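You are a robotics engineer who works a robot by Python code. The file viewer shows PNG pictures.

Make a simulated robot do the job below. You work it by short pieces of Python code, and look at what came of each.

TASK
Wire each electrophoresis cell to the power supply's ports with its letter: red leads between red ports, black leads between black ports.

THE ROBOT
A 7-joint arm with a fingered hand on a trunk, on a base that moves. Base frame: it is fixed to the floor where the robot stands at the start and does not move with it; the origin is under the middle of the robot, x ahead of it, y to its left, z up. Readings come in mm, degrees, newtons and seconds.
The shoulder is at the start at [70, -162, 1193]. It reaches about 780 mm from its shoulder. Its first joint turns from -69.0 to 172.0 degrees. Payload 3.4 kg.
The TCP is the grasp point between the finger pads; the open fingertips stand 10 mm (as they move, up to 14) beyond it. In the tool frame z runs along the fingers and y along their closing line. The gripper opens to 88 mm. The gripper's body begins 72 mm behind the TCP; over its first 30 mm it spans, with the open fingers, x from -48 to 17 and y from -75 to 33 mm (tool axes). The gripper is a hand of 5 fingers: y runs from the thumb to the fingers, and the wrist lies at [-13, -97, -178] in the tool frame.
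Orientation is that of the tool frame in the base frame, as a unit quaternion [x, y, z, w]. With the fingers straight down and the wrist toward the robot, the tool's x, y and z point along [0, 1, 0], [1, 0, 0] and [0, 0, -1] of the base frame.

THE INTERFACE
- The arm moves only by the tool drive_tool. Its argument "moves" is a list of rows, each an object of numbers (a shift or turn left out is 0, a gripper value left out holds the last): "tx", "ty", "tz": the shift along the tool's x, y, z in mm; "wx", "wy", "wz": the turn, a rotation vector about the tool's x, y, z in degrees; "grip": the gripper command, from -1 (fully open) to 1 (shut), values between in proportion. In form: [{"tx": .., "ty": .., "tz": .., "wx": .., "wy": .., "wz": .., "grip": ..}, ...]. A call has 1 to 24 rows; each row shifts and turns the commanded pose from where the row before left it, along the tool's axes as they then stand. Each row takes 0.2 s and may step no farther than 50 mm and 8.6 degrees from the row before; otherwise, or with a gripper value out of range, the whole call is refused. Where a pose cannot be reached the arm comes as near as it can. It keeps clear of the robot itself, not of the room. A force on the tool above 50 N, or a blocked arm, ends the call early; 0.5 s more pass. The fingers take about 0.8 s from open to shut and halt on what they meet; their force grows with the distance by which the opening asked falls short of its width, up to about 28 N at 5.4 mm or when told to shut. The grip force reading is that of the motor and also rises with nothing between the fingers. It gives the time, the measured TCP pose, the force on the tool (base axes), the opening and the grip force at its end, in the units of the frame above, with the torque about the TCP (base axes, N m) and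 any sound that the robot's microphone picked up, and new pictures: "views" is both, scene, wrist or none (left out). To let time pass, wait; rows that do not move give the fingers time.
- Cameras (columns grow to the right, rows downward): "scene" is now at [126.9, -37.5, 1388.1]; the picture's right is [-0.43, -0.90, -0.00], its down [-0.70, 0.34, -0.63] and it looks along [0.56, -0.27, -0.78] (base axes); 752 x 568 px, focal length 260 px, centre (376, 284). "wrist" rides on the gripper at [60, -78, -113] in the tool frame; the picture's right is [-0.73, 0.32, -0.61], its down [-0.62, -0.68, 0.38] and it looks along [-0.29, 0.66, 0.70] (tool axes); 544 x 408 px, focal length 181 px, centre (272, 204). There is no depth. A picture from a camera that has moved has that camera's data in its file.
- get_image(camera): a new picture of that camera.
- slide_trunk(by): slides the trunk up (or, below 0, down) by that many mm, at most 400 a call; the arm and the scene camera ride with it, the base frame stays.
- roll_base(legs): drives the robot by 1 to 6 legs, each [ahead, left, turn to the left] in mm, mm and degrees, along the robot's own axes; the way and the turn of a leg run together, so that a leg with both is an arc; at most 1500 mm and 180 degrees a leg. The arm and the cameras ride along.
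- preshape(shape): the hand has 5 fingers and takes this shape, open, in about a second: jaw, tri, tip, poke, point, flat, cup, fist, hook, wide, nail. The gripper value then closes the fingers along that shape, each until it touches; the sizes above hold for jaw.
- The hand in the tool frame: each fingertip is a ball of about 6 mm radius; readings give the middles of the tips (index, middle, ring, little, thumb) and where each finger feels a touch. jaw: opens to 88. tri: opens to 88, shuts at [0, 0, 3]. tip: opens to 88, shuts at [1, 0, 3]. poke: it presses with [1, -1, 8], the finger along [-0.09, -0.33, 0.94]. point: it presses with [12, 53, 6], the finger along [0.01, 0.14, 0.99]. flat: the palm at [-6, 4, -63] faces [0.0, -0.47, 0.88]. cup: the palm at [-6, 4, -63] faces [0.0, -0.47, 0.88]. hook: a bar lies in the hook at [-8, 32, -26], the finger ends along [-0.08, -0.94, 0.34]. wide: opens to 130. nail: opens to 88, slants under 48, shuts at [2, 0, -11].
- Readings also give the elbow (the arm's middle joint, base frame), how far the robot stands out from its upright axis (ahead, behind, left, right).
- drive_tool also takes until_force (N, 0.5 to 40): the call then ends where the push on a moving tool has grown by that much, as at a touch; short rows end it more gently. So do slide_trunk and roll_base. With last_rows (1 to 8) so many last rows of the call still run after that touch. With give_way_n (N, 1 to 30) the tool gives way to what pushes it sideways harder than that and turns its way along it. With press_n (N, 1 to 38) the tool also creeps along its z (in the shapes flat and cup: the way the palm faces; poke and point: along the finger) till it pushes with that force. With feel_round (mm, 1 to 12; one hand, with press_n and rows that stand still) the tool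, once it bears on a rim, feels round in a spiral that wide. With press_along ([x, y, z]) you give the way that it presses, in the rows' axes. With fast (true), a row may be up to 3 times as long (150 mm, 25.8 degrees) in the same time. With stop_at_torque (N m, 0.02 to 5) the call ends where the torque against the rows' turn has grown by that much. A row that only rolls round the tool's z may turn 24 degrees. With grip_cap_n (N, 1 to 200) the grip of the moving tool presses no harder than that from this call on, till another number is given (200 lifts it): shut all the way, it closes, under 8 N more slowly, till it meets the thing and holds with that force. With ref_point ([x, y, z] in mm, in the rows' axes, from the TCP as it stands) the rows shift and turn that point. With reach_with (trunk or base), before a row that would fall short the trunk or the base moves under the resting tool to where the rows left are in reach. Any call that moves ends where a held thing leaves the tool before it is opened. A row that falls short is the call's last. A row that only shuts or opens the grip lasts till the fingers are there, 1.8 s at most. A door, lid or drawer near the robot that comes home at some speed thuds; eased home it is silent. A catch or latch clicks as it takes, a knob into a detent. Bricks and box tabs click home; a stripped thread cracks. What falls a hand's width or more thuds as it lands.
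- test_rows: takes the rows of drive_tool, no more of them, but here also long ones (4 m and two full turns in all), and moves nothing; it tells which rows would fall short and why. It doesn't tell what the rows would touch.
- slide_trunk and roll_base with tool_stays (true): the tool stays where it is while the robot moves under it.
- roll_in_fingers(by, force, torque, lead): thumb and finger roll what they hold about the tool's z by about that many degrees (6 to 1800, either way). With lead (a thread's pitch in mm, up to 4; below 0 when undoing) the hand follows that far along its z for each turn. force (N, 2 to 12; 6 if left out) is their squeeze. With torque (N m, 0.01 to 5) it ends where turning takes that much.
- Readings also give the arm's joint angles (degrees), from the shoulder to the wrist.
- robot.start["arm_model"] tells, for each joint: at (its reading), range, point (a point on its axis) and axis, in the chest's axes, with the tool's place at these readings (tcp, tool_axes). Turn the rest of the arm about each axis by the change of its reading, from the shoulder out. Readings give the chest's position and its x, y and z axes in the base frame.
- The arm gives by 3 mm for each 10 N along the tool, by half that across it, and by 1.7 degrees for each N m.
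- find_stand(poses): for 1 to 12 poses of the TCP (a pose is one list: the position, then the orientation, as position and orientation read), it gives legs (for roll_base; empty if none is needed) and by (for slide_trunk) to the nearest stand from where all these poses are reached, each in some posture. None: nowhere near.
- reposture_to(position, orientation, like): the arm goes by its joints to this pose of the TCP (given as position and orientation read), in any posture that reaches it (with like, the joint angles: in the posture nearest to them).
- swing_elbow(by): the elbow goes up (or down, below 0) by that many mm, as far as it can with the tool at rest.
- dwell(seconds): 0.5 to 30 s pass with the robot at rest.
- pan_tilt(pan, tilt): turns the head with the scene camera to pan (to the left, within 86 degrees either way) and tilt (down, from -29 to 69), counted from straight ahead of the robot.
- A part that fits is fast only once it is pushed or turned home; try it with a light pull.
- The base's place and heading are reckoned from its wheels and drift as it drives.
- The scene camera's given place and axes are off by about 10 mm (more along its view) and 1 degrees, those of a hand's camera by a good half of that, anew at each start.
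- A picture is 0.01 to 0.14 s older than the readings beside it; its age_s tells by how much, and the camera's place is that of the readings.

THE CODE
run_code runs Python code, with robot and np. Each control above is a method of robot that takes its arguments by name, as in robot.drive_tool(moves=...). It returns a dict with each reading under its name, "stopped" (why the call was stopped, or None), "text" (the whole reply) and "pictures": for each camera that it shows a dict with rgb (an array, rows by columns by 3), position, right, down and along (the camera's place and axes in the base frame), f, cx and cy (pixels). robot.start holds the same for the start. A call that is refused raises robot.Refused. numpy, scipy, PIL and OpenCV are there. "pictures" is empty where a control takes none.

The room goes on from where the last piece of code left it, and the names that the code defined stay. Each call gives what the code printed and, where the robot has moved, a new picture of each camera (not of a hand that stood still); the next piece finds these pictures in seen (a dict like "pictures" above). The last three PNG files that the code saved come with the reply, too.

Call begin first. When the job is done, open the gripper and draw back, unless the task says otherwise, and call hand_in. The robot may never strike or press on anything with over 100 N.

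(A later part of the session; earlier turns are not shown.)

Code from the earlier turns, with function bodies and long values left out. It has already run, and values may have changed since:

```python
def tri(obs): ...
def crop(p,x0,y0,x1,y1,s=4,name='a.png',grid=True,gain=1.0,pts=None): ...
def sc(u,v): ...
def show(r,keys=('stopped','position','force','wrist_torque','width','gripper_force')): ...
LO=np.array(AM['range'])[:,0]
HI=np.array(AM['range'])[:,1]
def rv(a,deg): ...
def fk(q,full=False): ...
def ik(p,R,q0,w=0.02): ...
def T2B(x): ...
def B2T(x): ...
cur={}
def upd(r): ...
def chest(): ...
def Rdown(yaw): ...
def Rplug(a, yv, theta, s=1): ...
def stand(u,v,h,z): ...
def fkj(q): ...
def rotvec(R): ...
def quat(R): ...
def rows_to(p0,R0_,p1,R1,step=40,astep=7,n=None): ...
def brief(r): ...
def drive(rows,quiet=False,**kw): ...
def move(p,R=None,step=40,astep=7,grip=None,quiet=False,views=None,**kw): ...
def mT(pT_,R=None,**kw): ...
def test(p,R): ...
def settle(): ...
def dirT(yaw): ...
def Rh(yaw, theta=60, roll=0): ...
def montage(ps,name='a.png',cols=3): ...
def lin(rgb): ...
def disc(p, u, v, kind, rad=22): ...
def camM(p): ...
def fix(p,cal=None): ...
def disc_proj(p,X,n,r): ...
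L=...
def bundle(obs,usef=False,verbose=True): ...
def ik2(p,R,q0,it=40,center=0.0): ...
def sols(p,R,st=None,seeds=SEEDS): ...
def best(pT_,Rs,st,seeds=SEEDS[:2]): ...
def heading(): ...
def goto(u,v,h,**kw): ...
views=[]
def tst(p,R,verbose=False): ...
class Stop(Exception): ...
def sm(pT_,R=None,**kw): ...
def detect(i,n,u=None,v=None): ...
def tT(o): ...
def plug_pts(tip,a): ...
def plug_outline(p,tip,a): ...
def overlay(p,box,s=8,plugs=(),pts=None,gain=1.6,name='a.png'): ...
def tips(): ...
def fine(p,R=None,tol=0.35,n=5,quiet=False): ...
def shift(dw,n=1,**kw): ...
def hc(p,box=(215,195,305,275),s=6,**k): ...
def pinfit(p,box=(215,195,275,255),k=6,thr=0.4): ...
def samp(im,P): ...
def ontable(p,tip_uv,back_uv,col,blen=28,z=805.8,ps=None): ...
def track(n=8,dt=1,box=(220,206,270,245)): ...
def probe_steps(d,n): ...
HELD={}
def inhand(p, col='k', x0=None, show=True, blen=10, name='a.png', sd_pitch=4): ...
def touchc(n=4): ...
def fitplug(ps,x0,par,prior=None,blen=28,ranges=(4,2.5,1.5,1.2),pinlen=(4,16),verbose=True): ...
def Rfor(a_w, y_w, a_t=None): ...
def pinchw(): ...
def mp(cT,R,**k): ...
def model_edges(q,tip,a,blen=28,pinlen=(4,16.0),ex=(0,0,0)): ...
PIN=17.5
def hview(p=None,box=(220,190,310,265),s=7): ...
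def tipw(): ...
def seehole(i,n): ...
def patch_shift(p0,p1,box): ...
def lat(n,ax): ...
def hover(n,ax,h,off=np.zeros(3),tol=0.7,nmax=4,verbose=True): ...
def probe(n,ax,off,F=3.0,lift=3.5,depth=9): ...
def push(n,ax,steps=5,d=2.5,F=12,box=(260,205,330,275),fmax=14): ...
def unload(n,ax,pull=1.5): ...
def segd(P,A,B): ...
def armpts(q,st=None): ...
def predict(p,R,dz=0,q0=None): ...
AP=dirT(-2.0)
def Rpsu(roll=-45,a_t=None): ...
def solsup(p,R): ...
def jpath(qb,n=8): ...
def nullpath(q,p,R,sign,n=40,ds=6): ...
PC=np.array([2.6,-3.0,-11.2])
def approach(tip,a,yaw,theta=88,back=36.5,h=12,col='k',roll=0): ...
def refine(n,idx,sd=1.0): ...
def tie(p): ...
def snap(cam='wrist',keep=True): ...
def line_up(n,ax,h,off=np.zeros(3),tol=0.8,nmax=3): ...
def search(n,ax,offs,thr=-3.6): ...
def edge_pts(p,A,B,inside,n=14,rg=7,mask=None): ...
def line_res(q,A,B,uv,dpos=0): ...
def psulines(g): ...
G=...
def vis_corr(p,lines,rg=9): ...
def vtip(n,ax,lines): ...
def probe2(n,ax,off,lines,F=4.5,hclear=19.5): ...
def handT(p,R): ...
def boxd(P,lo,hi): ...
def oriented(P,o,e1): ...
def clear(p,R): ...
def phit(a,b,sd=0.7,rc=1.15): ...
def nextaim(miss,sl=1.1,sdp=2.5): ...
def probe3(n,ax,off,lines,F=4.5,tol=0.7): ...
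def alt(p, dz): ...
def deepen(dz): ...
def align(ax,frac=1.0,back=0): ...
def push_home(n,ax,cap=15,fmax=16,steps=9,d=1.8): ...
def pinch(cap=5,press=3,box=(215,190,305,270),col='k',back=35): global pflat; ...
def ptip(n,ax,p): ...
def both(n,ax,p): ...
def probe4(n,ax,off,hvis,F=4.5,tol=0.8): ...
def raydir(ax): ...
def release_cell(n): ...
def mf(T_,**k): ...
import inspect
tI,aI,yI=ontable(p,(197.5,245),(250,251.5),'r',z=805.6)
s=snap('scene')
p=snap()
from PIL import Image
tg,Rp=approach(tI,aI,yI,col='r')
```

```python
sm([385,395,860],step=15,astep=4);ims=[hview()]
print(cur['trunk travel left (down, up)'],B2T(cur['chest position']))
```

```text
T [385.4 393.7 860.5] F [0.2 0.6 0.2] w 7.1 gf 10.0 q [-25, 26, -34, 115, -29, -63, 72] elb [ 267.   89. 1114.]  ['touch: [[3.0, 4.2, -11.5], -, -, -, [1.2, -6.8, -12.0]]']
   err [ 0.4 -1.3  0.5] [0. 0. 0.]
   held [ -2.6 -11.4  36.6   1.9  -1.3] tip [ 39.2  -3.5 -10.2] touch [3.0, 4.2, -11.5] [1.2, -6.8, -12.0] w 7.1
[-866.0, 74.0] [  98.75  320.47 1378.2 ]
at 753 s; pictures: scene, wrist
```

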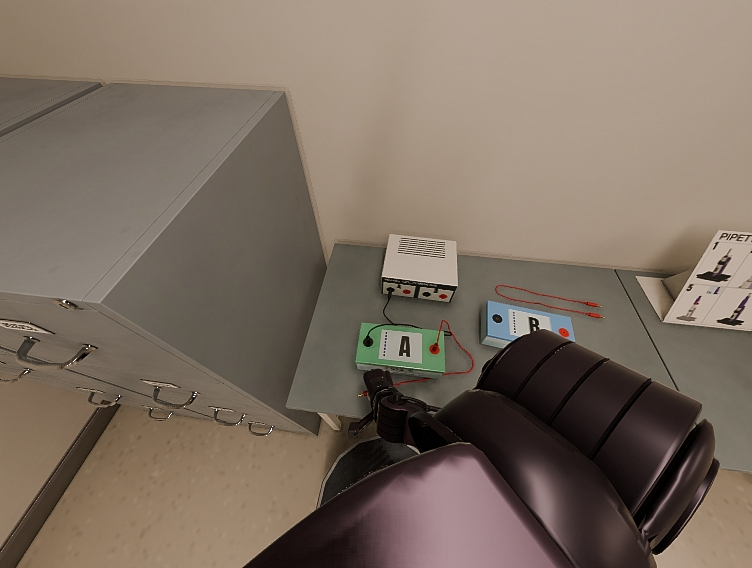

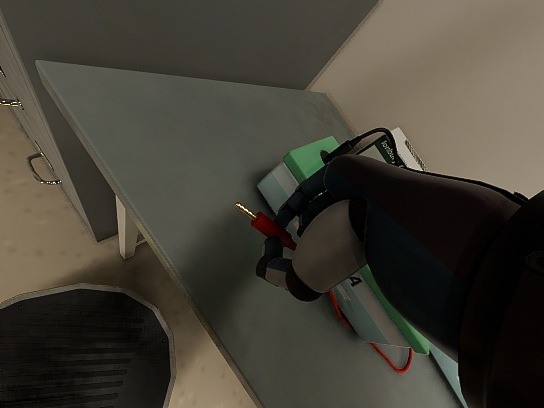

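```python
WP=[((385,395,930),Rh(113,88)),((400,320,940),Rh(75,88)),((430,220,940),Rh(40,88)),((500,140,940),Rh(10,88,-10)),((600,140,940),Rh(0,88,-30)),((650,200,930),Rpsu(-45)),((650,319,900),Rpsu(-45)),((690,319.5,841),Rpsu(-45))]
for dz in (0,-90):
    q=np.array(cur['joint angles'])
    for c_,R_ in WP:
        p_=T2B(c_)-R_@HELD['c'];o=predict(p_,R_,dz,q);q=o[0];print(dz,c_,o,clear(p_,R_))
        if dz==0: 
            for s_ in sols(p_,R_)[:3]: print('      ',s_)
```

```text
0 (385, 395, 930) (array([-26.,  29., -33., 129., -25., -73.,  67.]), np.float64(0.0), array([ 276.,   78., 1118.]), array([ 305.,  338., 1096.]), [281, 281, 406, 444]) {}
       (15.0, array([-33.,  17., -21., 129., -25., -66.,  51.]), array([ 207.,   95., 1112.]))
       (15.0, array([-33.,  17., -21., 129., -25., -66.,  51.]), array([ 208.,   95., 1112.]))
       (14.0, array([-32.,  19., -22., 129., -25., -67.,  54.]), array([ 218.,   91., 1113.]))
0 (400, 320, 940) (array([-38.,  10., -13., 132., -36., -81.,  76.]), np.float64(0.2), array([ 166.,  100., 1121.]), array([ 302.,  324., 1106.]), [294, 291, 464, 540]) {}
       (6.0, array([ -40.,    2.,   -8.,  132.,  143.,   75., -112.]), array([ 132.,  125., 1122.]))
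       (5.0, array([-40.,   2.,  -8., 132., -37., -76.,  69.]), array([ 133.,  124., 1122.]))
       (5.0, array([-40.,   2.,  -8., 132., -37., -76.,  69.]), array([ 133.,  124., 1122.]))
0 (430, 220, 940) (array([-35., -11.,  17., 131., -34., -81.,  74.]), np.float64(0.2), array([ 108.,  183., 1114.]), array([ 353.,  280., 1106.]), [281, 246, 406, 525]) {'cellA': (57, 0)}
0 (500, 140, 940) (array([ 13., -20.,  76., 120., -34., -81.,  42.]), np.float64(1.9), array([ 259.,  356., 1088.]), array([ 468.,  201., 1120.]), [274, 205, 299, 419]) {}
       (10.0, array([  19.,   84.,  -83.,  120., -142.,   71.,    2.]), array([ 479.,   35., 1323.]))
       (-12.0, array([  14.,  -20.,   77.,  120.,  145.,   81., -140.]), array([ 262.,  361., 1090.]))
0 (600, 140, 940) (array([ 46.,   2., 102.,  98., -47., -81.,  28.]), np.float64(0.2), array([ 445.,  364., 1160.]), array([ 579.,  140., 1131.]), [254, 221, 235, 353]) {'cellB': (59, 5)}
       (39.0, array([   2.,   88.,  -57.,   98., -112.,   42.,  -25.]), array([ 476.,   29., 1346.]))
       (38.0, array([  52.,   89., -109.,   98., -111.,   40.,  -24.]), array([ 480.,   32., 1349.]))
       (20.0, array([ 70.,  13., 127.,  98., -63., -56.,   9.]), array([ 522.,  361., 1261.]))
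0 (650, 200, 930) (array([ 56.,   9., 110.,  83., -52., -81.,  33.]), np.float64(0.2), array([ 488.,  356., 1199.]), array([ 630.,  151., 1115.]), [282, 232, 220, 353]) {'psu': (57, 1)}
       (41.0, array([  52.,   81., -106.,   83.,  -81.,   31.,  -48.]), array([ 501.,   61., 1325.]))
       (41.0, array([  5.,  79., -48.,  83., -92.,  40., -47.]), array([ 477.,   42., 1298.]))
       (23.0, array([-18.,  65.,  -7.,  83.,  74., -58., 129.]), array([ 435.,   30., 1243.]))
0 (650, 319, 900) (array([ 59.,  -5., 110.,  80., -53., -70.,  46.]), np.float64(0.0), array([ 452.,  420., 1208.]), array([ 630.,  270., 1085.]), [236, 204, 277, 444]) {'psu': (57, 3), 'cellA': (36, 9)}
       (39.0, array([  57.,   65., -108.,   80.,  -95.,   33.,  -25.]), array([ 531.,  132., 1285.]))
       (34.0, array([  29.,   64.,  -66.,   80., -107.,   47.,  -29.]), array([ 500.,  106., 1244.]))
       (12.0, array([  4.,  49., -17.,  80.,  55., -69., 139.]), array([ 442.,  108., 1170.]))
0 (690, 319.5, 841) (array([ 51.,   7., 110.,  49., -57., -60.,  60.]), np.float64(0.0), array([ 473.,  352., 1180.]), array([ 670.,  271., 1026.]), [219, 187, 250, 430]) {'table': (22, 1), 'psu': (12, 3), 'PAk': (31, 13)}
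       (24.0, array([  50.,   50., -108.,   49.,  -65.,   31.,  -56.]), array([ 526.,  192., 1231.]))
       (24.0, array([ 31.,  49., -64.,  49., -97.,  46., -53.]), array([ 497.,  169., 1195.]))
       (16.0, array([  53.,    8.,  114.,   49.,  120.,   58., -121.]), array([ 478.,  352., 1186.]))
-90 (385, 395, 930) (array([-33.,   8., -15., 144., -21., -81.,  33.]), np.float64(23.7), array([ 174.,  124., 1016.]), array([ 307.,  342., 1079.]), [269, 277, 449, 516]) {}
-90 (400, 320, 940) (array([-39., -16.,  -1., 144., -37., -81.,  40.]), np.float64(52.2), array([  77.,  201., 1041.]), array([ 302.,  333., 1074.]), [273, 276, 461, 584]) {}
-90 (430, 220, 940) (array([-24., -23.,  31., 144., -35., -81.,  43.]), np.float64(42.9), array([ 117.,  264., 1013.]), array([ 369.,  276., 1083.]), [259, 218, 383, 507]) {'cellA': (57, 0)}
-90 (500, 140, 940) (array([ 41., -18.,  94., 135., -46., -81.,  12.]), np.float64(0.2), array([ 358.,  432., 1059.]), array([ 468.,  201., 1120.]), [202, 196, 299, 419]) {}
-90 (600, 140, 940) (array([ 65.,   5., 105., 111., -62., -81.,  13.]), np.float64(0.2), array([ 499.,  389., 1152.]), array([ 579.,  140., 1131.]), [234, 220, 235, 353]) {'cellB': (59, 5)}
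-90 (650, 200, 930) (array([ 74.,  10., 112.,  97., -68., -81.,  22.]), np.float64(0.2), array([ 524.,  378., 1196.]), array([ 630.,  151., 1115.]), [275, 234, 220, 353]) {'psu': (57, 1)}
-90 (650, 319, 900) (array([ 76.,  -6., 115.,  96., -66., -72.,  36.]), np.float64(0.0), array([ 476.,  450., 1200.]), array([ 630.,  270., 1085.]), [231, 204, 277, 444]) {'psu': (57, 3), 'cellA': (36, 9)}
-90 (690, 319.5, 841) (array([ 68.,   2., 117.,  75., -66., -66.,  47.]), np.float64(0.0), array([ 491.,  408., 1161.]), array([ 670.,  271., 1026.]), [203, 189, 250, 430]) {'table': (22, 1), 'psu': (12, 3), 'PAk': (31, 13)}
at 753 s; pictures: none, as the robot has not moved
```

```python
q0=np.array(cur['joint angles'])
print(LO,HI)
for c_,R_ in [((385,395,900),Rh(113,88)),((400,330,900),Rh(90,88)),((410,280,920),Rh(75,88)),((430,220,920),Rh(60,88)),((480,150,920),Rh(45,88)),((520,130,920),Rh(45,88,-20)),((560,140,930),Rh(20,88,-30))]:
    p_=T2B(c_)-R_@HELD['c'];o=predict(p_,R_,0,q0);print(c_,o[:3],clear(p_,R_))
    for sg in (1,-1):
        n_=nullpath(o[0],p_,R_,sg,n=60)
        if n_: print('   ',sg,len(n_),n_[-1][0].round(0),n_[-1][1].round(0))
```

```text
[ -66.  -23. -147.    2. -164.  -81. -172.] [170. 147. 147. 144. 164.  81. 172.]
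(385, 395, 900) (array([-26.,  28., -33., 122., -27., -67.,  69.]), np.float64(0.0), array([ 273.,   83., 1115.])) {'cellA': (42, 7)}
    1 16 [-37. -20.   7. 122. -12. -46.   4.] [  78.  222. 1127.]
    -1 9 [ -2.  45. -66. 122. -23. -80.  97.] [ 392.  102. 1139.]
(400, 330, 900) (array([-35.,  25., -23., 124., -31., -73.,  83.]), np.float64(0.0), array([ 234.,   64., 1129.])) {'cellA': (34, 1)}
    1 14 [-39. -20.  11. 124. -23. -47.  29.] [  70.  213. 1134.]
    -1 4 [-28.  36. -36. 124. -29. -80.  96.] [ 296.   56. 1136.]
(410, 280, 920) (array([-41.,  25., -16., 129., -30., -79.,  91.]), np.float64(0.0), array([ 219.,   46., 1145.])) {'cellA': (45, 1)}
    1 14 [-40. -22.  18. 129. -25. -52.  38.] [  64.  218. 1138.]
(430, 220, 920) (array([-45.,  25.,  -5., 128., -24., -81.,  99.]), np.float64(0.2), array([ 211.,   31., 1160.])) {'cellA': (37, 0), 'Ar': (52, 2)}
    1 14 [-36. -21.  29. 128. -22. -57.  45.] [  79.  221. 1126.]
(480, 150, 920) (array([-46.,  29.,   8., 122., -11., -81., 104.]), np.float64(1.6), array([ 231.,   18., 1170.])) {'cellA': (51, 13)}
    1 17 [-18. -21.  53. 122. -17. -63.  36.] [ 143.  267. 1091.]
(520, 130, 920) (array([-51.,  48.,  17., 112.,  29., -67., 102.]), np.float64(0.0), array([ 312.,  -20., 1230.])) {'cellB': (56, 5)}
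    1 7 [-39.  26.  30. 112.  22. -79.  75.] [ 243.   37. 1150.]
    -1 43 [  72.   88. -144.  112.   22.  -43.  158.] [ 478.   30. 1347.]
(560, 140, 930) (array([-38.,  43.,  24., 104.,  41., -79., 106.]), np.float64(0.0), array([ 318.,    9., 1188.])) {'cellB': (51, 5)}
    -1 48 [  84.   90. -146.  104.   55.  -35.  150.] [ 475.   26. 1352.]
at 753 s; pictures: none, as the robot has not moved
```

```python
ims=[]
for c_,R_ in [((390,370,890),Rh(105,88)),((400,290,895),Rh(90,88)),((420,200,905),Rh(75,88,-8)),((470,140,915),Rh(60,88,-15)),((520,125,920),Rh(45,88,-20))]:
    p_=T2B(c_)-R_@HELD['c'];print(clear(p_,R_))
    mp(c_,R_,step=15,astep=4);ims.append(hview(s=5))
montage(ims,cols=3)
```

```text
{'cellA': (32, 7)}
T [391.4 369.  879.2] F [-0.5  0.4 -0.9] w 7.1 gf 9.5 q [-29, 27, -31, 120, -30, -68, 76] elb [ 260.   76. 1120.]  ['touch: [[3.1, 4.5, -10.6], -, -, -, [2.8, -6.7, -12.0]]']
   err [-0.6  0.8  0.9] [ 0.  -0.2 -0.1]
   held [ -2.5 -11.3  36.5   0.3  -2. ] tip [ 39.2  -3.8 -11.1] touch [3.1, 4.5, -10.6] [2.8, -6.7, -12.0] w 7.1
{'cellA': (31, 1)}
T [401.8 287.1 882.7] F [ 0.6 -0.3 -1.2] w 7.1 gf 10.1 q [-40, 30, -21, 123, -31, -68, 89] elb [ 239.   36. 1157.]  ['touch: [[2.7, 4.4, -10.0], -, -, -, [2.3, -7.6, -12.1]]']
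   err [ 0.3 -0.7 -0.6] [-0.3 -0.  -0. ]
   held [ -2.8 -11.4  36.7   1.3  -1.9] tip [ 39.3  -4.  -10.5] touch [2.7, 4.4, -10.0] [2.3, -7.6, -12.1] w 7.1
{'cellA': (27, 1), 'Ar': (56, 2)}
T [420.2 196.7 891.8] F [-0.3 -0.5 -0.9] w 7.1 gf 10.3 q [-53, 38, -5, 125, -12, -65, 97] elb [ 252.   -9. 1210.]  ['touch: [[2.8, 4.0, -11.3], -, -, -, [1.6, -7.2, -12.2]]']
   err [ 1.  -1.1 -1.4] [ 0.2  0.2 -0.1]
   held [ -2.6 -11.2  36.6   0.5  -2.1] tip [ 39.2  -4.  -10.9] touch [2.8, 4.0, -11.3] [1.6, -7.2, -12.2] w 7.1
{}
T [467.8 141.4 903.5] F [ 0.  -0.1 -0.5] w 7.1 gf 9.6 q [-58, 47, 10, 121, 12, -62, 102] elb [ 290.  -29. 1245.]  ['touch: [[2.6, 3.7, -10.5], -, -, -, [2.7, -7.7, -11.7]]']
   err [0.4 2.6 0.2] [0.1 0.1 0.4]
   held [ -2.8 -11.6  36.5   1.4  -0.9] tip [ 39.1  -3.4 -10.7] touch [2.6, 3.7, -10.5] [2.7, -7.7, -11.7] w 7.1
{'cellB': (55, 5)}
T [516.2 124.7 911.1] F [-0.5  0.1 -0.1] w 7.1 gf 9.9 q [-54, 50, 16, 113, 29, -65, 105] elb [ 319.  -20. 1247.]  ['touch: [[3.0, 4.6, -11.1], -, -, -, [1.6, -7.1, -12.2]]']
   err [-0.4 -0.5  2.6] [ 0.  -0.3 -0.2]
   held [ -2.8 -11.6  36.3   1.8  -0.2] tip [ 39.   -3.  -10.4] touch [3.0, 4.6, -11.1] [1.6, -7.1, -12.2] w 7.1
at 761 s; pictures: scene, wrist, a.png
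```

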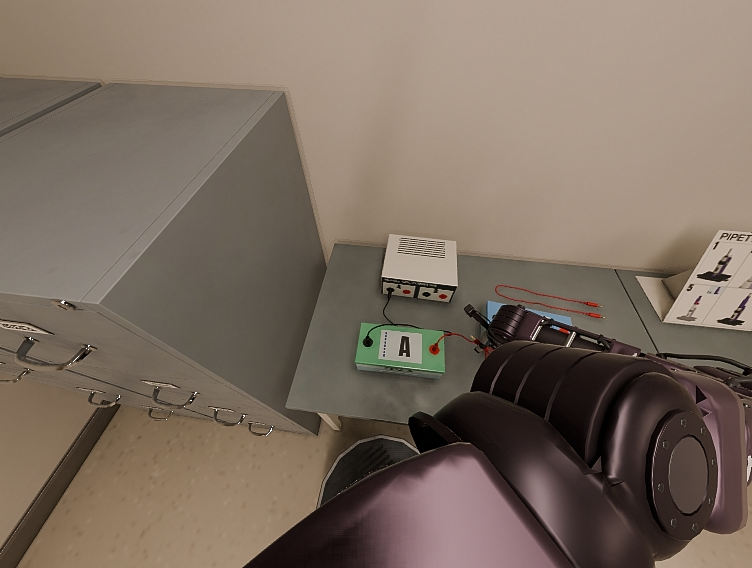

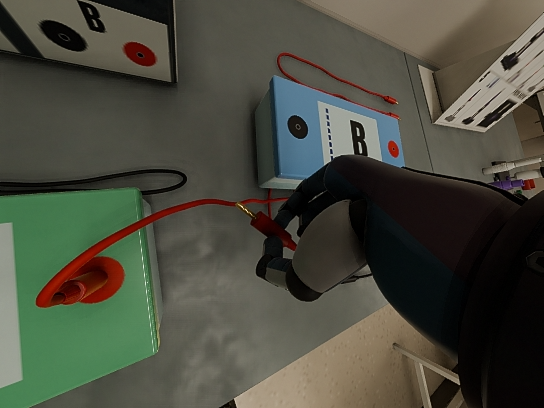

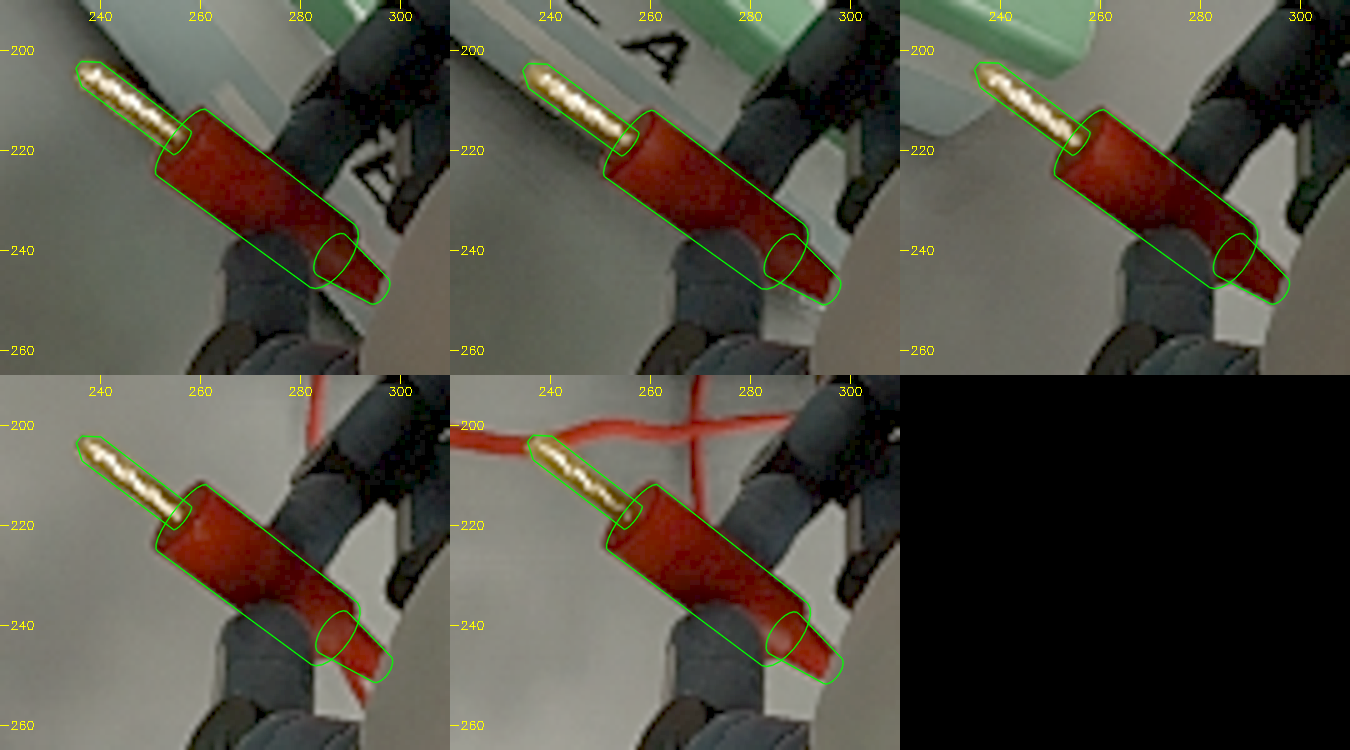

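```python
n_=nullpath(np.array(cur['joint angles']),cur['p'],cur['R'],-1,n=60)
for q,e in n_[::4]: 
    print(q.round(0),e.round(0),end='  -> ')
    for c_,R_ in [((580,140,930),Rh(15,88,-35)),((640,200,930),Rpsu(-45)),((650,319,900),Rpsu(-45)),((690,319.5,841),Rpsu(-45))]:
        o=predict(T2B(c_)-R_@HELD['c'],R_,0,q);q=o[0]
    print(o[:3])
```

```text
[-55.  54.  15. 113.  29. -63. 109.] [ 333.  -29. 1255.]  -> (array([ 17.,  37., -17.,  50.,  51., -62., 118.]), np.float64(0.0), array([ 455.,  179., 1148.]))
[-61.  67.   8. 113.  29. -55. 125.] [ 385.  -25. 1298.]  -> (array([ 19.,  41., -27.,  50.,  59., -58., 122.]), np.float64(0.0), array([ 465.,  172., 1159.]))
[-64.  80.   1. 113.  26. -48. 142.] [ 436.   -4. 1330.]  -> (array([-66., 124.,  11.,  87., 136.,  -5., 124.]), np.float64(265.7), array([ 558.,  175., 1427.]))
[-56.  88. -14. 113.  23. -44. 153.] [ 464.   16. 1345.]  -> (array([-66., 124.,  11.,  87., 136.,  -5., 124.]), np.float64(265.7), array([ 558.,  175., 1427.]))
[-40.  89. -31. 113.  23. -44. 155.] [ 469.   20. 1347.]  -> (array([ 20.,  42., -31.,  50.,  61., -56., 122.]), np.float64(0.0), array([ 469.,  170., 1163.]))
[-23.  89. -48. 113.  22. -43. 156.] [ 471.   21. 1348.]  -> (array([ 22.,  44., -39.,  50.,  66., -54., 124.]), np.float64(0.0), array([ 476.,  168., 1171.]))
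[ -6.  89. -65. 113.  22. -43. 156.] [ 472.   22. 1348.]  -> (array([ 27.,  47., -52.,  50.,  75., -49., 126.]), np.float64(0.0), array([ 488.,  166., 1185.]))
[ 11.  89. -82. 113.  22. -43. 156.] [ 472.   22. 1349.]  -> (array([ 33.,  50., -69.,  50.,  85., -43., 128.]), np.float64(0.0), array([ 501.,  169., 1201.]))
[ 28.  89. -99. 113.  22. -43. 156.] [ 473.   23. 1349.]  -> (array([ 41.,  51., -86.,  50.,  97., -37., 127.]), np.float64(0.0), array([ 513.,  176., 1216.]))
[  44.   89. -116.  113.   22.  -43.  157.] [ 473.   24. 1349.]  -> (array([  47.,   51., -102.,   50.,  108.,  -33.,  126.]), np.float64(0.0), array([ 523.,  186., 1227.]))
[  61.   89. -133.  113.   22.  -43.  157.] [ 474.   24. 1350.]  -> (array([  53.,   49., -114.,   50.,  119.,  -29.,  122.]), np.float64(0.0), array([ 530.,  196., 1236.]))
at 761 s; pictures: none, as the robot has not moved
```

```python
r=upd(robot.swing_elbow(by=40));brief(r);ims=[hview(s=5)]
for c_,R_ in [((570,135,935),Rh(25,88,-30)),((625,170,935),Rh(8,88,-40)),((640,240,935),Rpsu(-45))]:
    p_=T2B(c_)-R_@HELD['c'];print(clear(p_,R_),predict(p_,R_)[:3])
    mp(c_,R_,step=15,astep=4);ims.append(hview(s=5))
montage(ims,cols=3)
```

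```text
T [516.3 124.5 911.1] F [ 0.5 -0.6 -0.4] w 7.1 gf 10.3 q [-59, 61, 11, 113, 30, -58, 118] elb [ 361.  -27. 1283.]  ['touch: [[2.7, 4.3, -11.5], -, -, -, [2.2, -7.6, -11.0]]']
   held [ -2.8 -11.6  36.1   1.6  -0.4] tip [ 38.7  -3.1 -10.6] touch [2.7, 4.3, -11.5] [2.2, -7.6, -11.0] w 7.1
{'cellB': (51, 5)} (array([-51.,  66.,  14., 102.,  54., -58., 119.]), np.float64(0.0), array([ 393.,  -16., 1280.]))
T [565.7 138.2 923.7] F [ 0.6  0.3 -0.7] w 6.9 gf 10.2 q [-50, 65, 13, 102, 54, -59, 119] elb [ 391.  -14. 1278.]  ['touch: [[2.8, 3.3, -11.3], -, -, -, [2.4, -6.9, -12.2]]']
   err [-0.3  0.  -0.4] [-0.3  0.4 -0.3]
   held [ -2.8 -11.4  36.9  -0.    1.2] tip [ 39.6  -2.  -11.4] touch [2.8, 3.3, -11.3] [2.4, -6.9, -12.2] w 6.9
{} (array([-31.,  65.,   4.,  90.,  68., -60., 122.]), np.float64(0.0), array([ 417.,    9., 1252.]))
T [622.8 175.2 922.6] F [ 0.  -0.8 -0.1] w 6.9 gf 9.9 q [-30, 62, 6, 89, 66, -62, 120] elb [ 409.   13. 1244.]  ['touch: [[2.5, 4.2, -11.1], -, -, -, [3.5, -6.7, -11.3]]']
   err [ 0.9 -0.8 -2.5] [ 0.2 -0.2  0.3]
   held [ -3.3 -12.1  36.8   2.    2.7] tip [ 39.4  -1.6 -10.8] touch [2.5, 4.2, -11.1] [3.5, -6.7, -11.3] w 6.9
{'cellA': (56, 9)} (array([-15.,  58.,  -2.,  90.,  63., -67., 134.]), np.float64(0.0), array([ 423.,   42., 1210.]))
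T [636.9 249.6 925.3] F [-0.4 -0.3 -0.4] w 6.9 gf 10.1 q [-15, 56, -1, 90, 61, -68, 134] elb [ 419.   45. 1207.]  ['touch: [[3.2, 4.1, -10.5], -, -, -, [4.0, -7.1, -12.3]]']
   err [-1.   2.3 -0.4] [-0.3 -0.1 -0.1]
   held [ -3.2 -12.4  37.1   4.6   1. ] tip [39.7 -2.6 -9.4] touch [3.2, 4.1, -10.5] [4.0, -7.1, -12.3] w 6.9
at 767 s; pictures: scene, wrist, a.png
```

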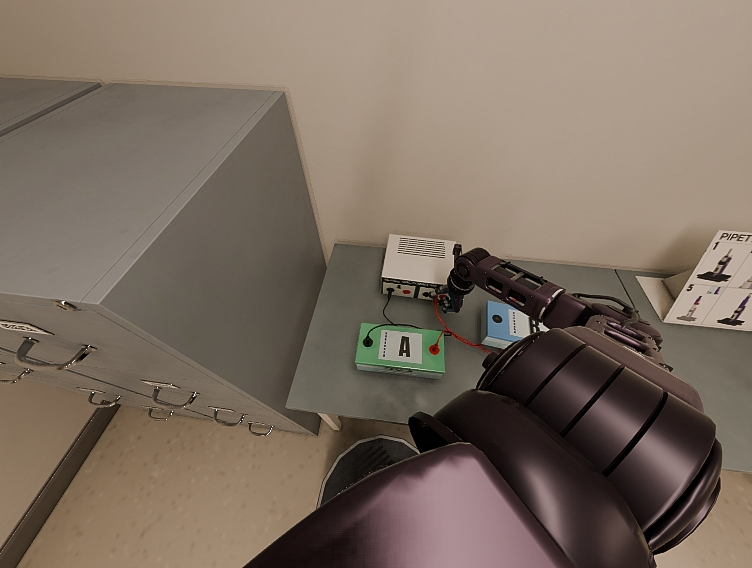

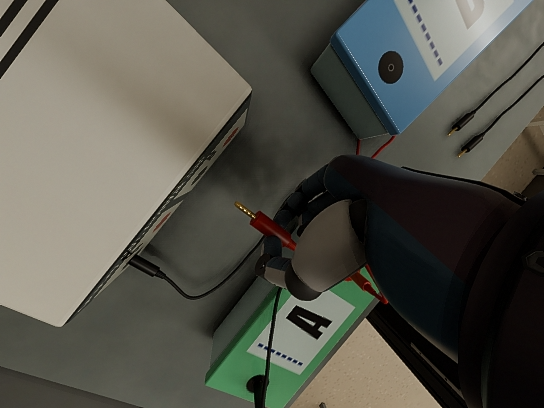

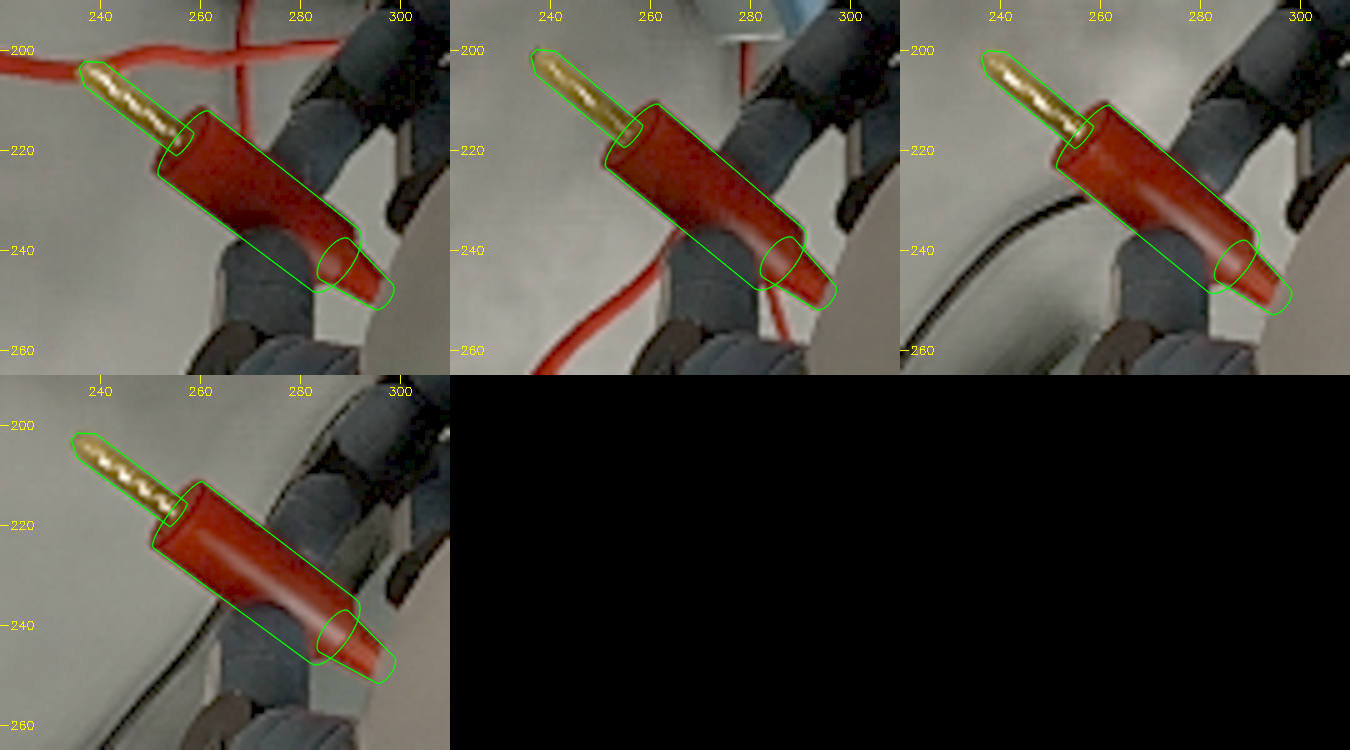

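```python
r=upd(robot.swing_elbow(by=45));brief(r);ims=[hview(s=5)]
n='PAr';ax=AP
def hover(n,h,R_=None,dz=0,**k):
    R_=Rpsu(-45) if R_ is None else R_
    p_=L[n]-AP*h-R_@HELD['tip']+[0,0,dz];print(clear(p_,R_),predict(p_,R_)[:3])
    return sm(B2T(p_),R_,step=15,astep=4,**k)
hover(n,38,dz=70);ims.append(hview(s=5))
hover(n,38,dz=25);ims.append(hview(s=5))
montage(ims,cols=3)
```

```text
T [636.8 248.3 925.3] F [-0.7 -0.2 -0.2] w 6.9 gf 10.0 q [-10, 68, -19, 90, 70, -55, 141] elb [ 449.   39. 1256.]  ['touch: [[3.7, 4.0, -10.9], -, -, -, [3.5, -6.8, -11.1]]']
   held [ -3.2 -12.2  36.9   4.4   0.5] tip [39.4 -2.9 -9.4] touch [3.7, 4.0, -10.9] [3.5, -6.8, -11.1] w 6.9
{'cellA': (36, 9)} (array([  4.,  55., -26.,  87.,  55., -62., 149.]), np.float64(0.0), array([ 455.,   90., 1193.]))
T [640.5 329.5 901.4] F [ 0.3  0.3 -0.2] w 7.1 gf 10.1 q [4, 55, -26, 87, 55, -63, 148] elb [ 452.   92. 1192.]  ['touch: [[2.5, 4.4, -11.0], -, -, -, [1.8, -7.3, -12.5]]']
   err [-1.8  0.9  1.4] [-0.3  0.4  0.4]
   held [ -3.  -12.4  36.4   7.7  -2.5] tip [38.7 -4.7 -7.5] touch [2.5, 4.4, -11.0] [1.8, -7.3, -12.5] w 7.1
{'table': (45, 5), 'cellA': (20, 10), 'PAk': (52, 12)} (array([  5.,  49., -27.,  77.,  51., -58., 148.]), np.float64(0.0), array([ 443.,  112., 1168.]))
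T [644.  328.2 853.3] F [ 1.   0.9 -0.1] w 7.1 gf 10.4 q [6, 48, -27, 76, 52, -58, 147] elb [ 442.  116. 1166.]  ['touch: [[2.8, 3.8, -10.5], -, -, -, [2.3, -7.6, -12.6]]']
   err [ 0.6 -0.6 -1.7] [0.4 0.1 0.2]
   held [ -3.  -12.2  36.2   7.1  -3.1] tip [38.5 -4.9 -7.7] touch [2.8, 3.8, -10.5] [2.3, -7.6, -12.6] w 7.1
at 771 s; pictures: scene, wrist, a.png
```

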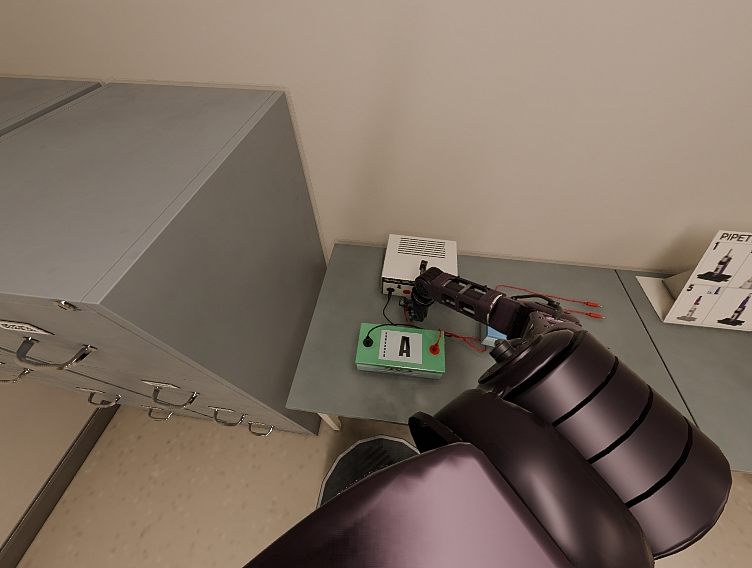

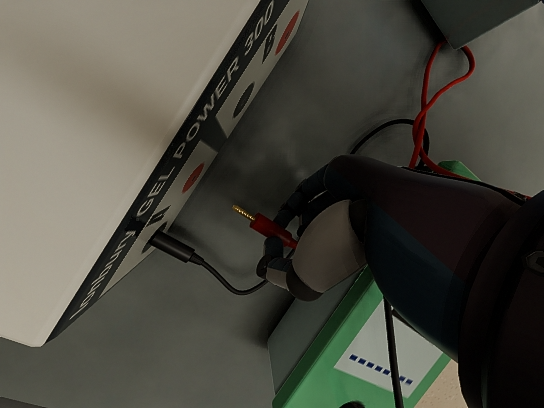

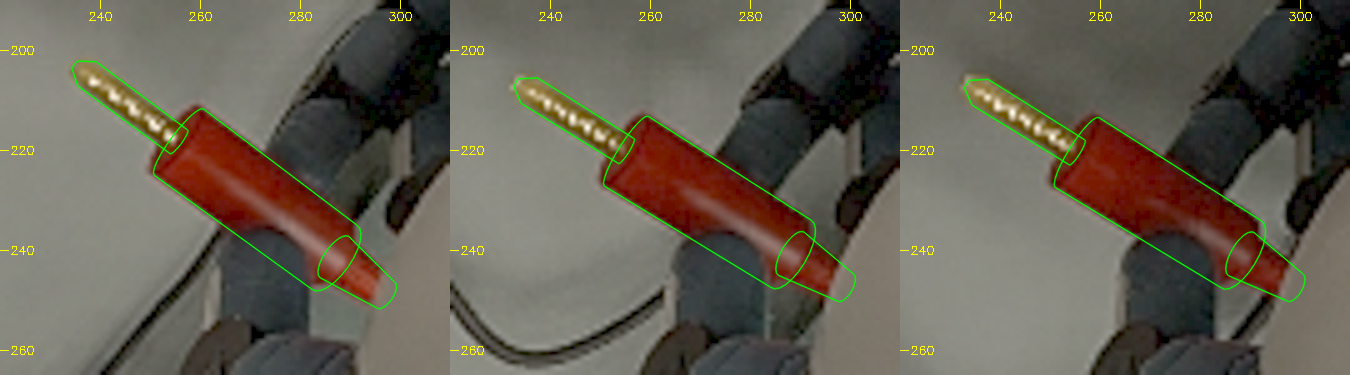

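```python
seehole(len(views)-1,n)
hover(n,32,dz=0);settle();ims=[hview(s=7)];seehole(len(views)-1,n)
hover(n,26,dz=0);settle();ims.append(hview(s=7));seehole(len(views)-1,n)
PL=psulines(G)
e,hh,p,cnt=vtip(n,ax,PL);print(B2T(e),hh,cnt,B2T(lat(n,ax)[0]))
ims.append(overlay(p,(180,150,300,260),5,[(L[n]+ax*PIN,ax)],gain=2,name=None))
montage(ims,cols=2)
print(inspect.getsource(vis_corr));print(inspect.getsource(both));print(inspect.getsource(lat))
```

```text
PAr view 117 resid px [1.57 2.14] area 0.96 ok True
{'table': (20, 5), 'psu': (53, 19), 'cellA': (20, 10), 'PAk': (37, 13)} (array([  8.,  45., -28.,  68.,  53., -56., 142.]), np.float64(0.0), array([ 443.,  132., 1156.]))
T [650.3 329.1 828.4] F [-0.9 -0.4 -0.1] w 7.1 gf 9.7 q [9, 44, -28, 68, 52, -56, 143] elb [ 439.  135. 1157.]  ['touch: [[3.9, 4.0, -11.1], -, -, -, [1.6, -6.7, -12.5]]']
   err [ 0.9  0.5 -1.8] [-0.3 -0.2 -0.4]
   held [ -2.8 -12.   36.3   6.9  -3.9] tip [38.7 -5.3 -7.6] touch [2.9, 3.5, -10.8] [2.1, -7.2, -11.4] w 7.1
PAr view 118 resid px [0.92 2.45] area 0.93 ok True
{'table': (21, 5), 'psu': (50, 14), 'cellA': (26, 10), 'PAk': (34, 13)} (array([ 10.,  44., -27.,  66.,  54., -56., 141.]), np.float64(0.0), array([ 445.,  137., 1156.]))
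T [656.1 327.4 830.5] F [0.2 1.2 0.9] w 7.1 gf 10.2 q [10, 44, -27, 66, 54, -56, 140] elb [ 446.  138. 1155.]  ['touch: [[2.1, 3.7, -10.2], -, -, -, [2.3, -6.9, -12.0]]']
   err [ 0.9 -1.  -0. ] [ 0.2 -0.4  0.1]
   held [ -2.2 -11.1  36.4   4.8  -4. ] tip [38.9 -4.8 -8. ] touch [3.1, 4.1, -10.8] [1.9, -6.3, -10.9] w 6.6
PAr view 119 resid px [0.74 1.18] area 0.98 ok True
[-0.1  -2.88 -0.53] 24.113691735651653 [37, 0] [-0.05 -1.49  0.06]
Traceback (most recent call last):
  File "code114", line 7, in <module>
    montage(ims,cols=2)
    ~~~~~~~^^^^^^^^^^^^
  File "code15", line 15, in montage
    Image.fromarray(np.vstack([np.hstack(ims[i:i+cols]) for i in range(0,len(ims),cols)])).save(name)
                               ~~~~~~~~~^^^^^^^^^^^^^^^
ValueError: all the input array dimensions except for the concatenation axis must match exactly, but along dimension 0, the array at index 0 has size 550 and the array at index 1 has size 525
at 775 s; pictures: scene, wrist
```

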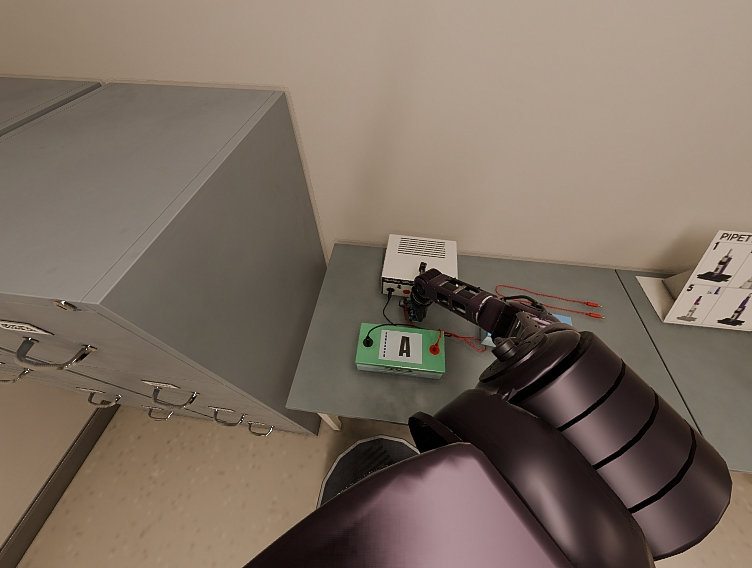

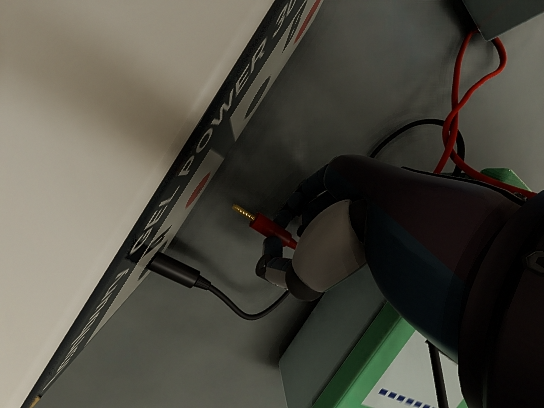

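```python
print(G)
p=views[-1];q=fix(p)
pts=np.array([l[0] for l in PL]+[l[1] for l in PL]+[L[k] for k in ('PAk','PAr','PBk','PBr')])
overlay(p,(60,60,330,400),3,[(p['tp']+p['tR']@HELD['tip'],p['tR']@HELD['a'])],pts,gain=2)
```

```text
[  0.92  31.82 905.43]
at 775 s; pictures: a.png
```

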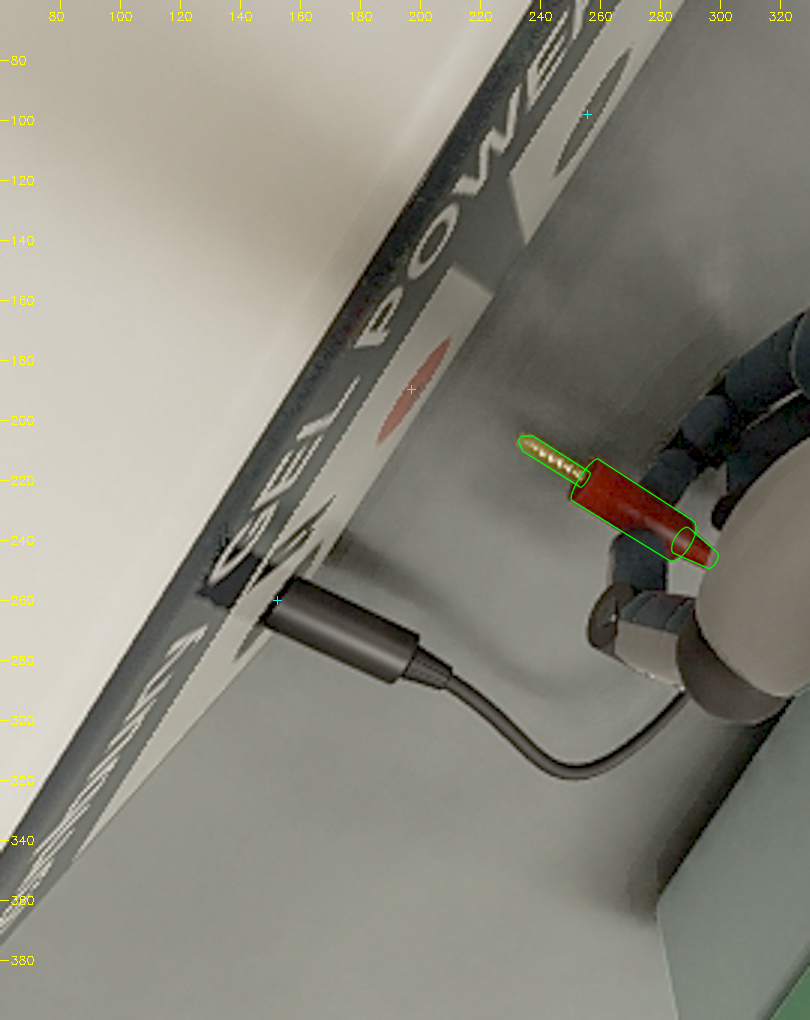

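```python
refine(n,[117,118,119],sd=1.0);print(B2T(L[n]))
hover(n,26);settle();hview();seehole(len(views)-1,n)
h1,ims,e1=probe4(n,ax,np.zeros(3),hvis=25)
montage(ims,cols=2)
```

```text
PAr 3 shift [-0.98  0.64 -0.13] resid mm [-0.5 -0.5  0.1 -0.4  0.2  0.3]
[717.61 320.06 840.95]
{'table': (22, 1), 'psu': (50, 14), 'cellA': (26, 10), 'PAk': (35, 13)} (array([ 11.,  44., -28.,  65.,  56., -58., 138.]), np.float64(0.0), array([ 448.,  139., 1157.]))
T [654.2 328.5 832.5] F [ 0.  -0.5 -0.3] w 6.6 gf 10.1 q [11, 44, -28, 65, 56, -58, 138] elb [ 444.  139. 1158.]  ['touch: [[3.0, 3.4, -11.2], -, -, -, [1.9, -7.3, -10.8]]']
   err [ 0.7 -0.3  1. ] [-0.3  0.1 -0.2]
   held [ -2.6 -11.6  36.4   4.7  -4. ] tip [38.9 -5.1 -8.6] touch [4.4, 4.4, -11.2] [1.9, -7.3, -11.3] w 6.6
PAr view 120 resid px [-1.38  0.32] area 1.16 ok False
 held [ -2.5 -11.5  36.6   4.7  -4.2] aim [0. 0. 0.] from [-0.  -0.   0.3] at [0.1 1.5 0.8] h -0.4 F [-2.5 -0.  -0.2] stopped in row 8:  w 6.5
at 780 s; pictures: scene, wrist, a.png
```

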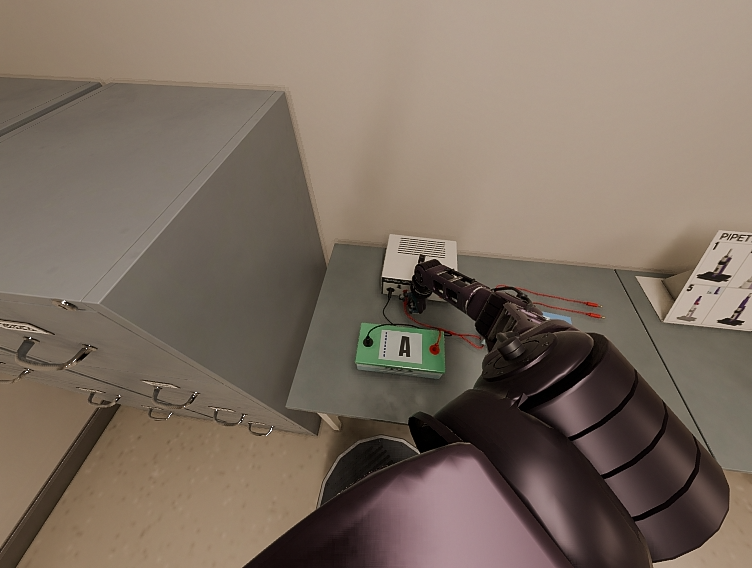

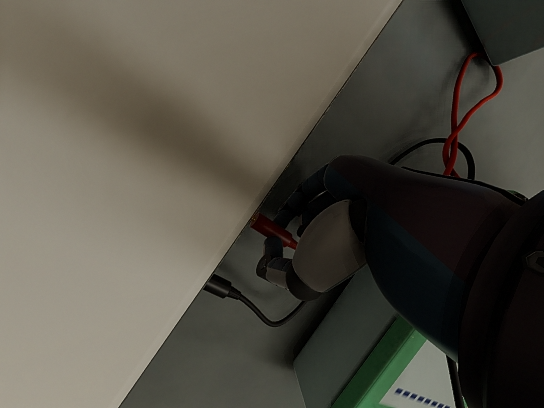

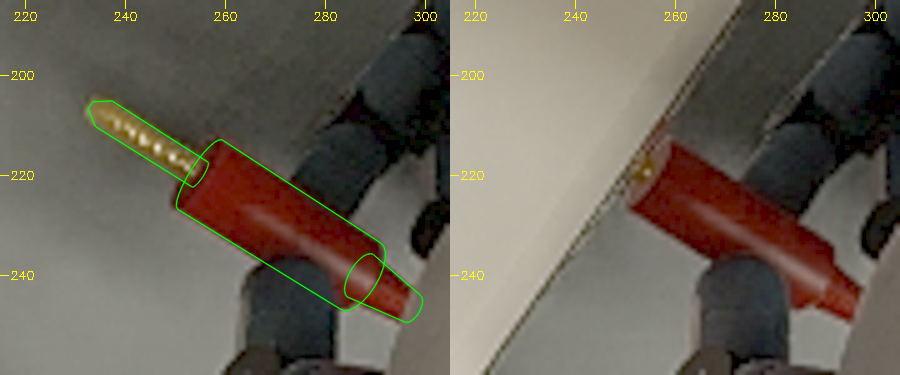

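```python
def probe5(n,ax,off,F=4.5,tol=0.7,hb=2.8):
    for i in range(6):
        p=snap(keep=False);e,hh=both(n,ax,p);e=e-off
        if hh<1: shift(ax*(hh-hb-0.3),1,quiet=True);continue
        if np.linalg.norm(e)<tol and hh<hb+1.5: break
        shift(-e*0.8+ax*(hh-hb),1,quiet=True)
    r=shift(ax*11,11,until_force=F,quiet=True);st=r['stopped'];ha=lat(n,ax)[1];r=settle();p=snap(keep=False)
    e1,h1=both(n,ax,p);h1=(2*h1+ha)/3
    print(' aim',B2T(off).round(1),'from',B2T(e+off).round(1),round(hh,1),'at',B2T(e1).round(1),'h',round(h1,1),'F',B2T(r['mean force']).round(1),(st or '')[:18],'w',r['width'])
    return h1,p,0.4*(e+off)+0.6*e1
def search(n,ax,miss,N=6,sl=1.1,sdp=2.5,hin=-3.2):
    rd=raydir(ax);sd_=np.cross(ax,rd);ims=[]
    for i in range(N):
        a,b=nextaim([(m@sd_,m@rd) for m in miss],sl,sdp)
        h1,p,at=probe5(n,ax,sd_*a+rd*b);ims.append(overlay(p,(215,185,305,260),5,gain=2,name=None))
        if h1<hin: print('IN');break
        miss.append(at)
    montage(ims,cols=3);return h1<hin
print(B2T(raydir(ax)))
miss=[e1*0.7]
ok=search(n,ax,miss,N=5)
```

```text
[ 0.01  0.18 -0.98]
 aim [-0.  -0.  -1.3] from [-0.  -0.9 -1.7] 2.8 at [-0.  -1.2 -2. ] h -0.8 F [-2.5 -0.2  0.4] stopped in row 9:  w 6.5
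 aim [-0.  -0.5  1.4] from [-0.  -0.6  0.9] 3.7 at [0.  0.6 1.4] h -0.4 F [-2.8 -0.6 -0.1] stopped in row 8:  w 6.6
 aim [ 0.   0.6 -1.7] from [ 0.   0.6 -1.3] 2.8 at [ 0.   0.1 -2.4] h 0.2 F [-2.8  0.  -0.3] stopped in row 7:  w 7.1
 aim [-0.  -0.7  2.7] from [-0.  -0.4  3.4] 2.9 at [-0.  -0.7  3.4] h -8.6 F [-2.3  0.4 -0.1]  w 6.5
IN
at 802 s; pictures: scene, wrist, a.png
```

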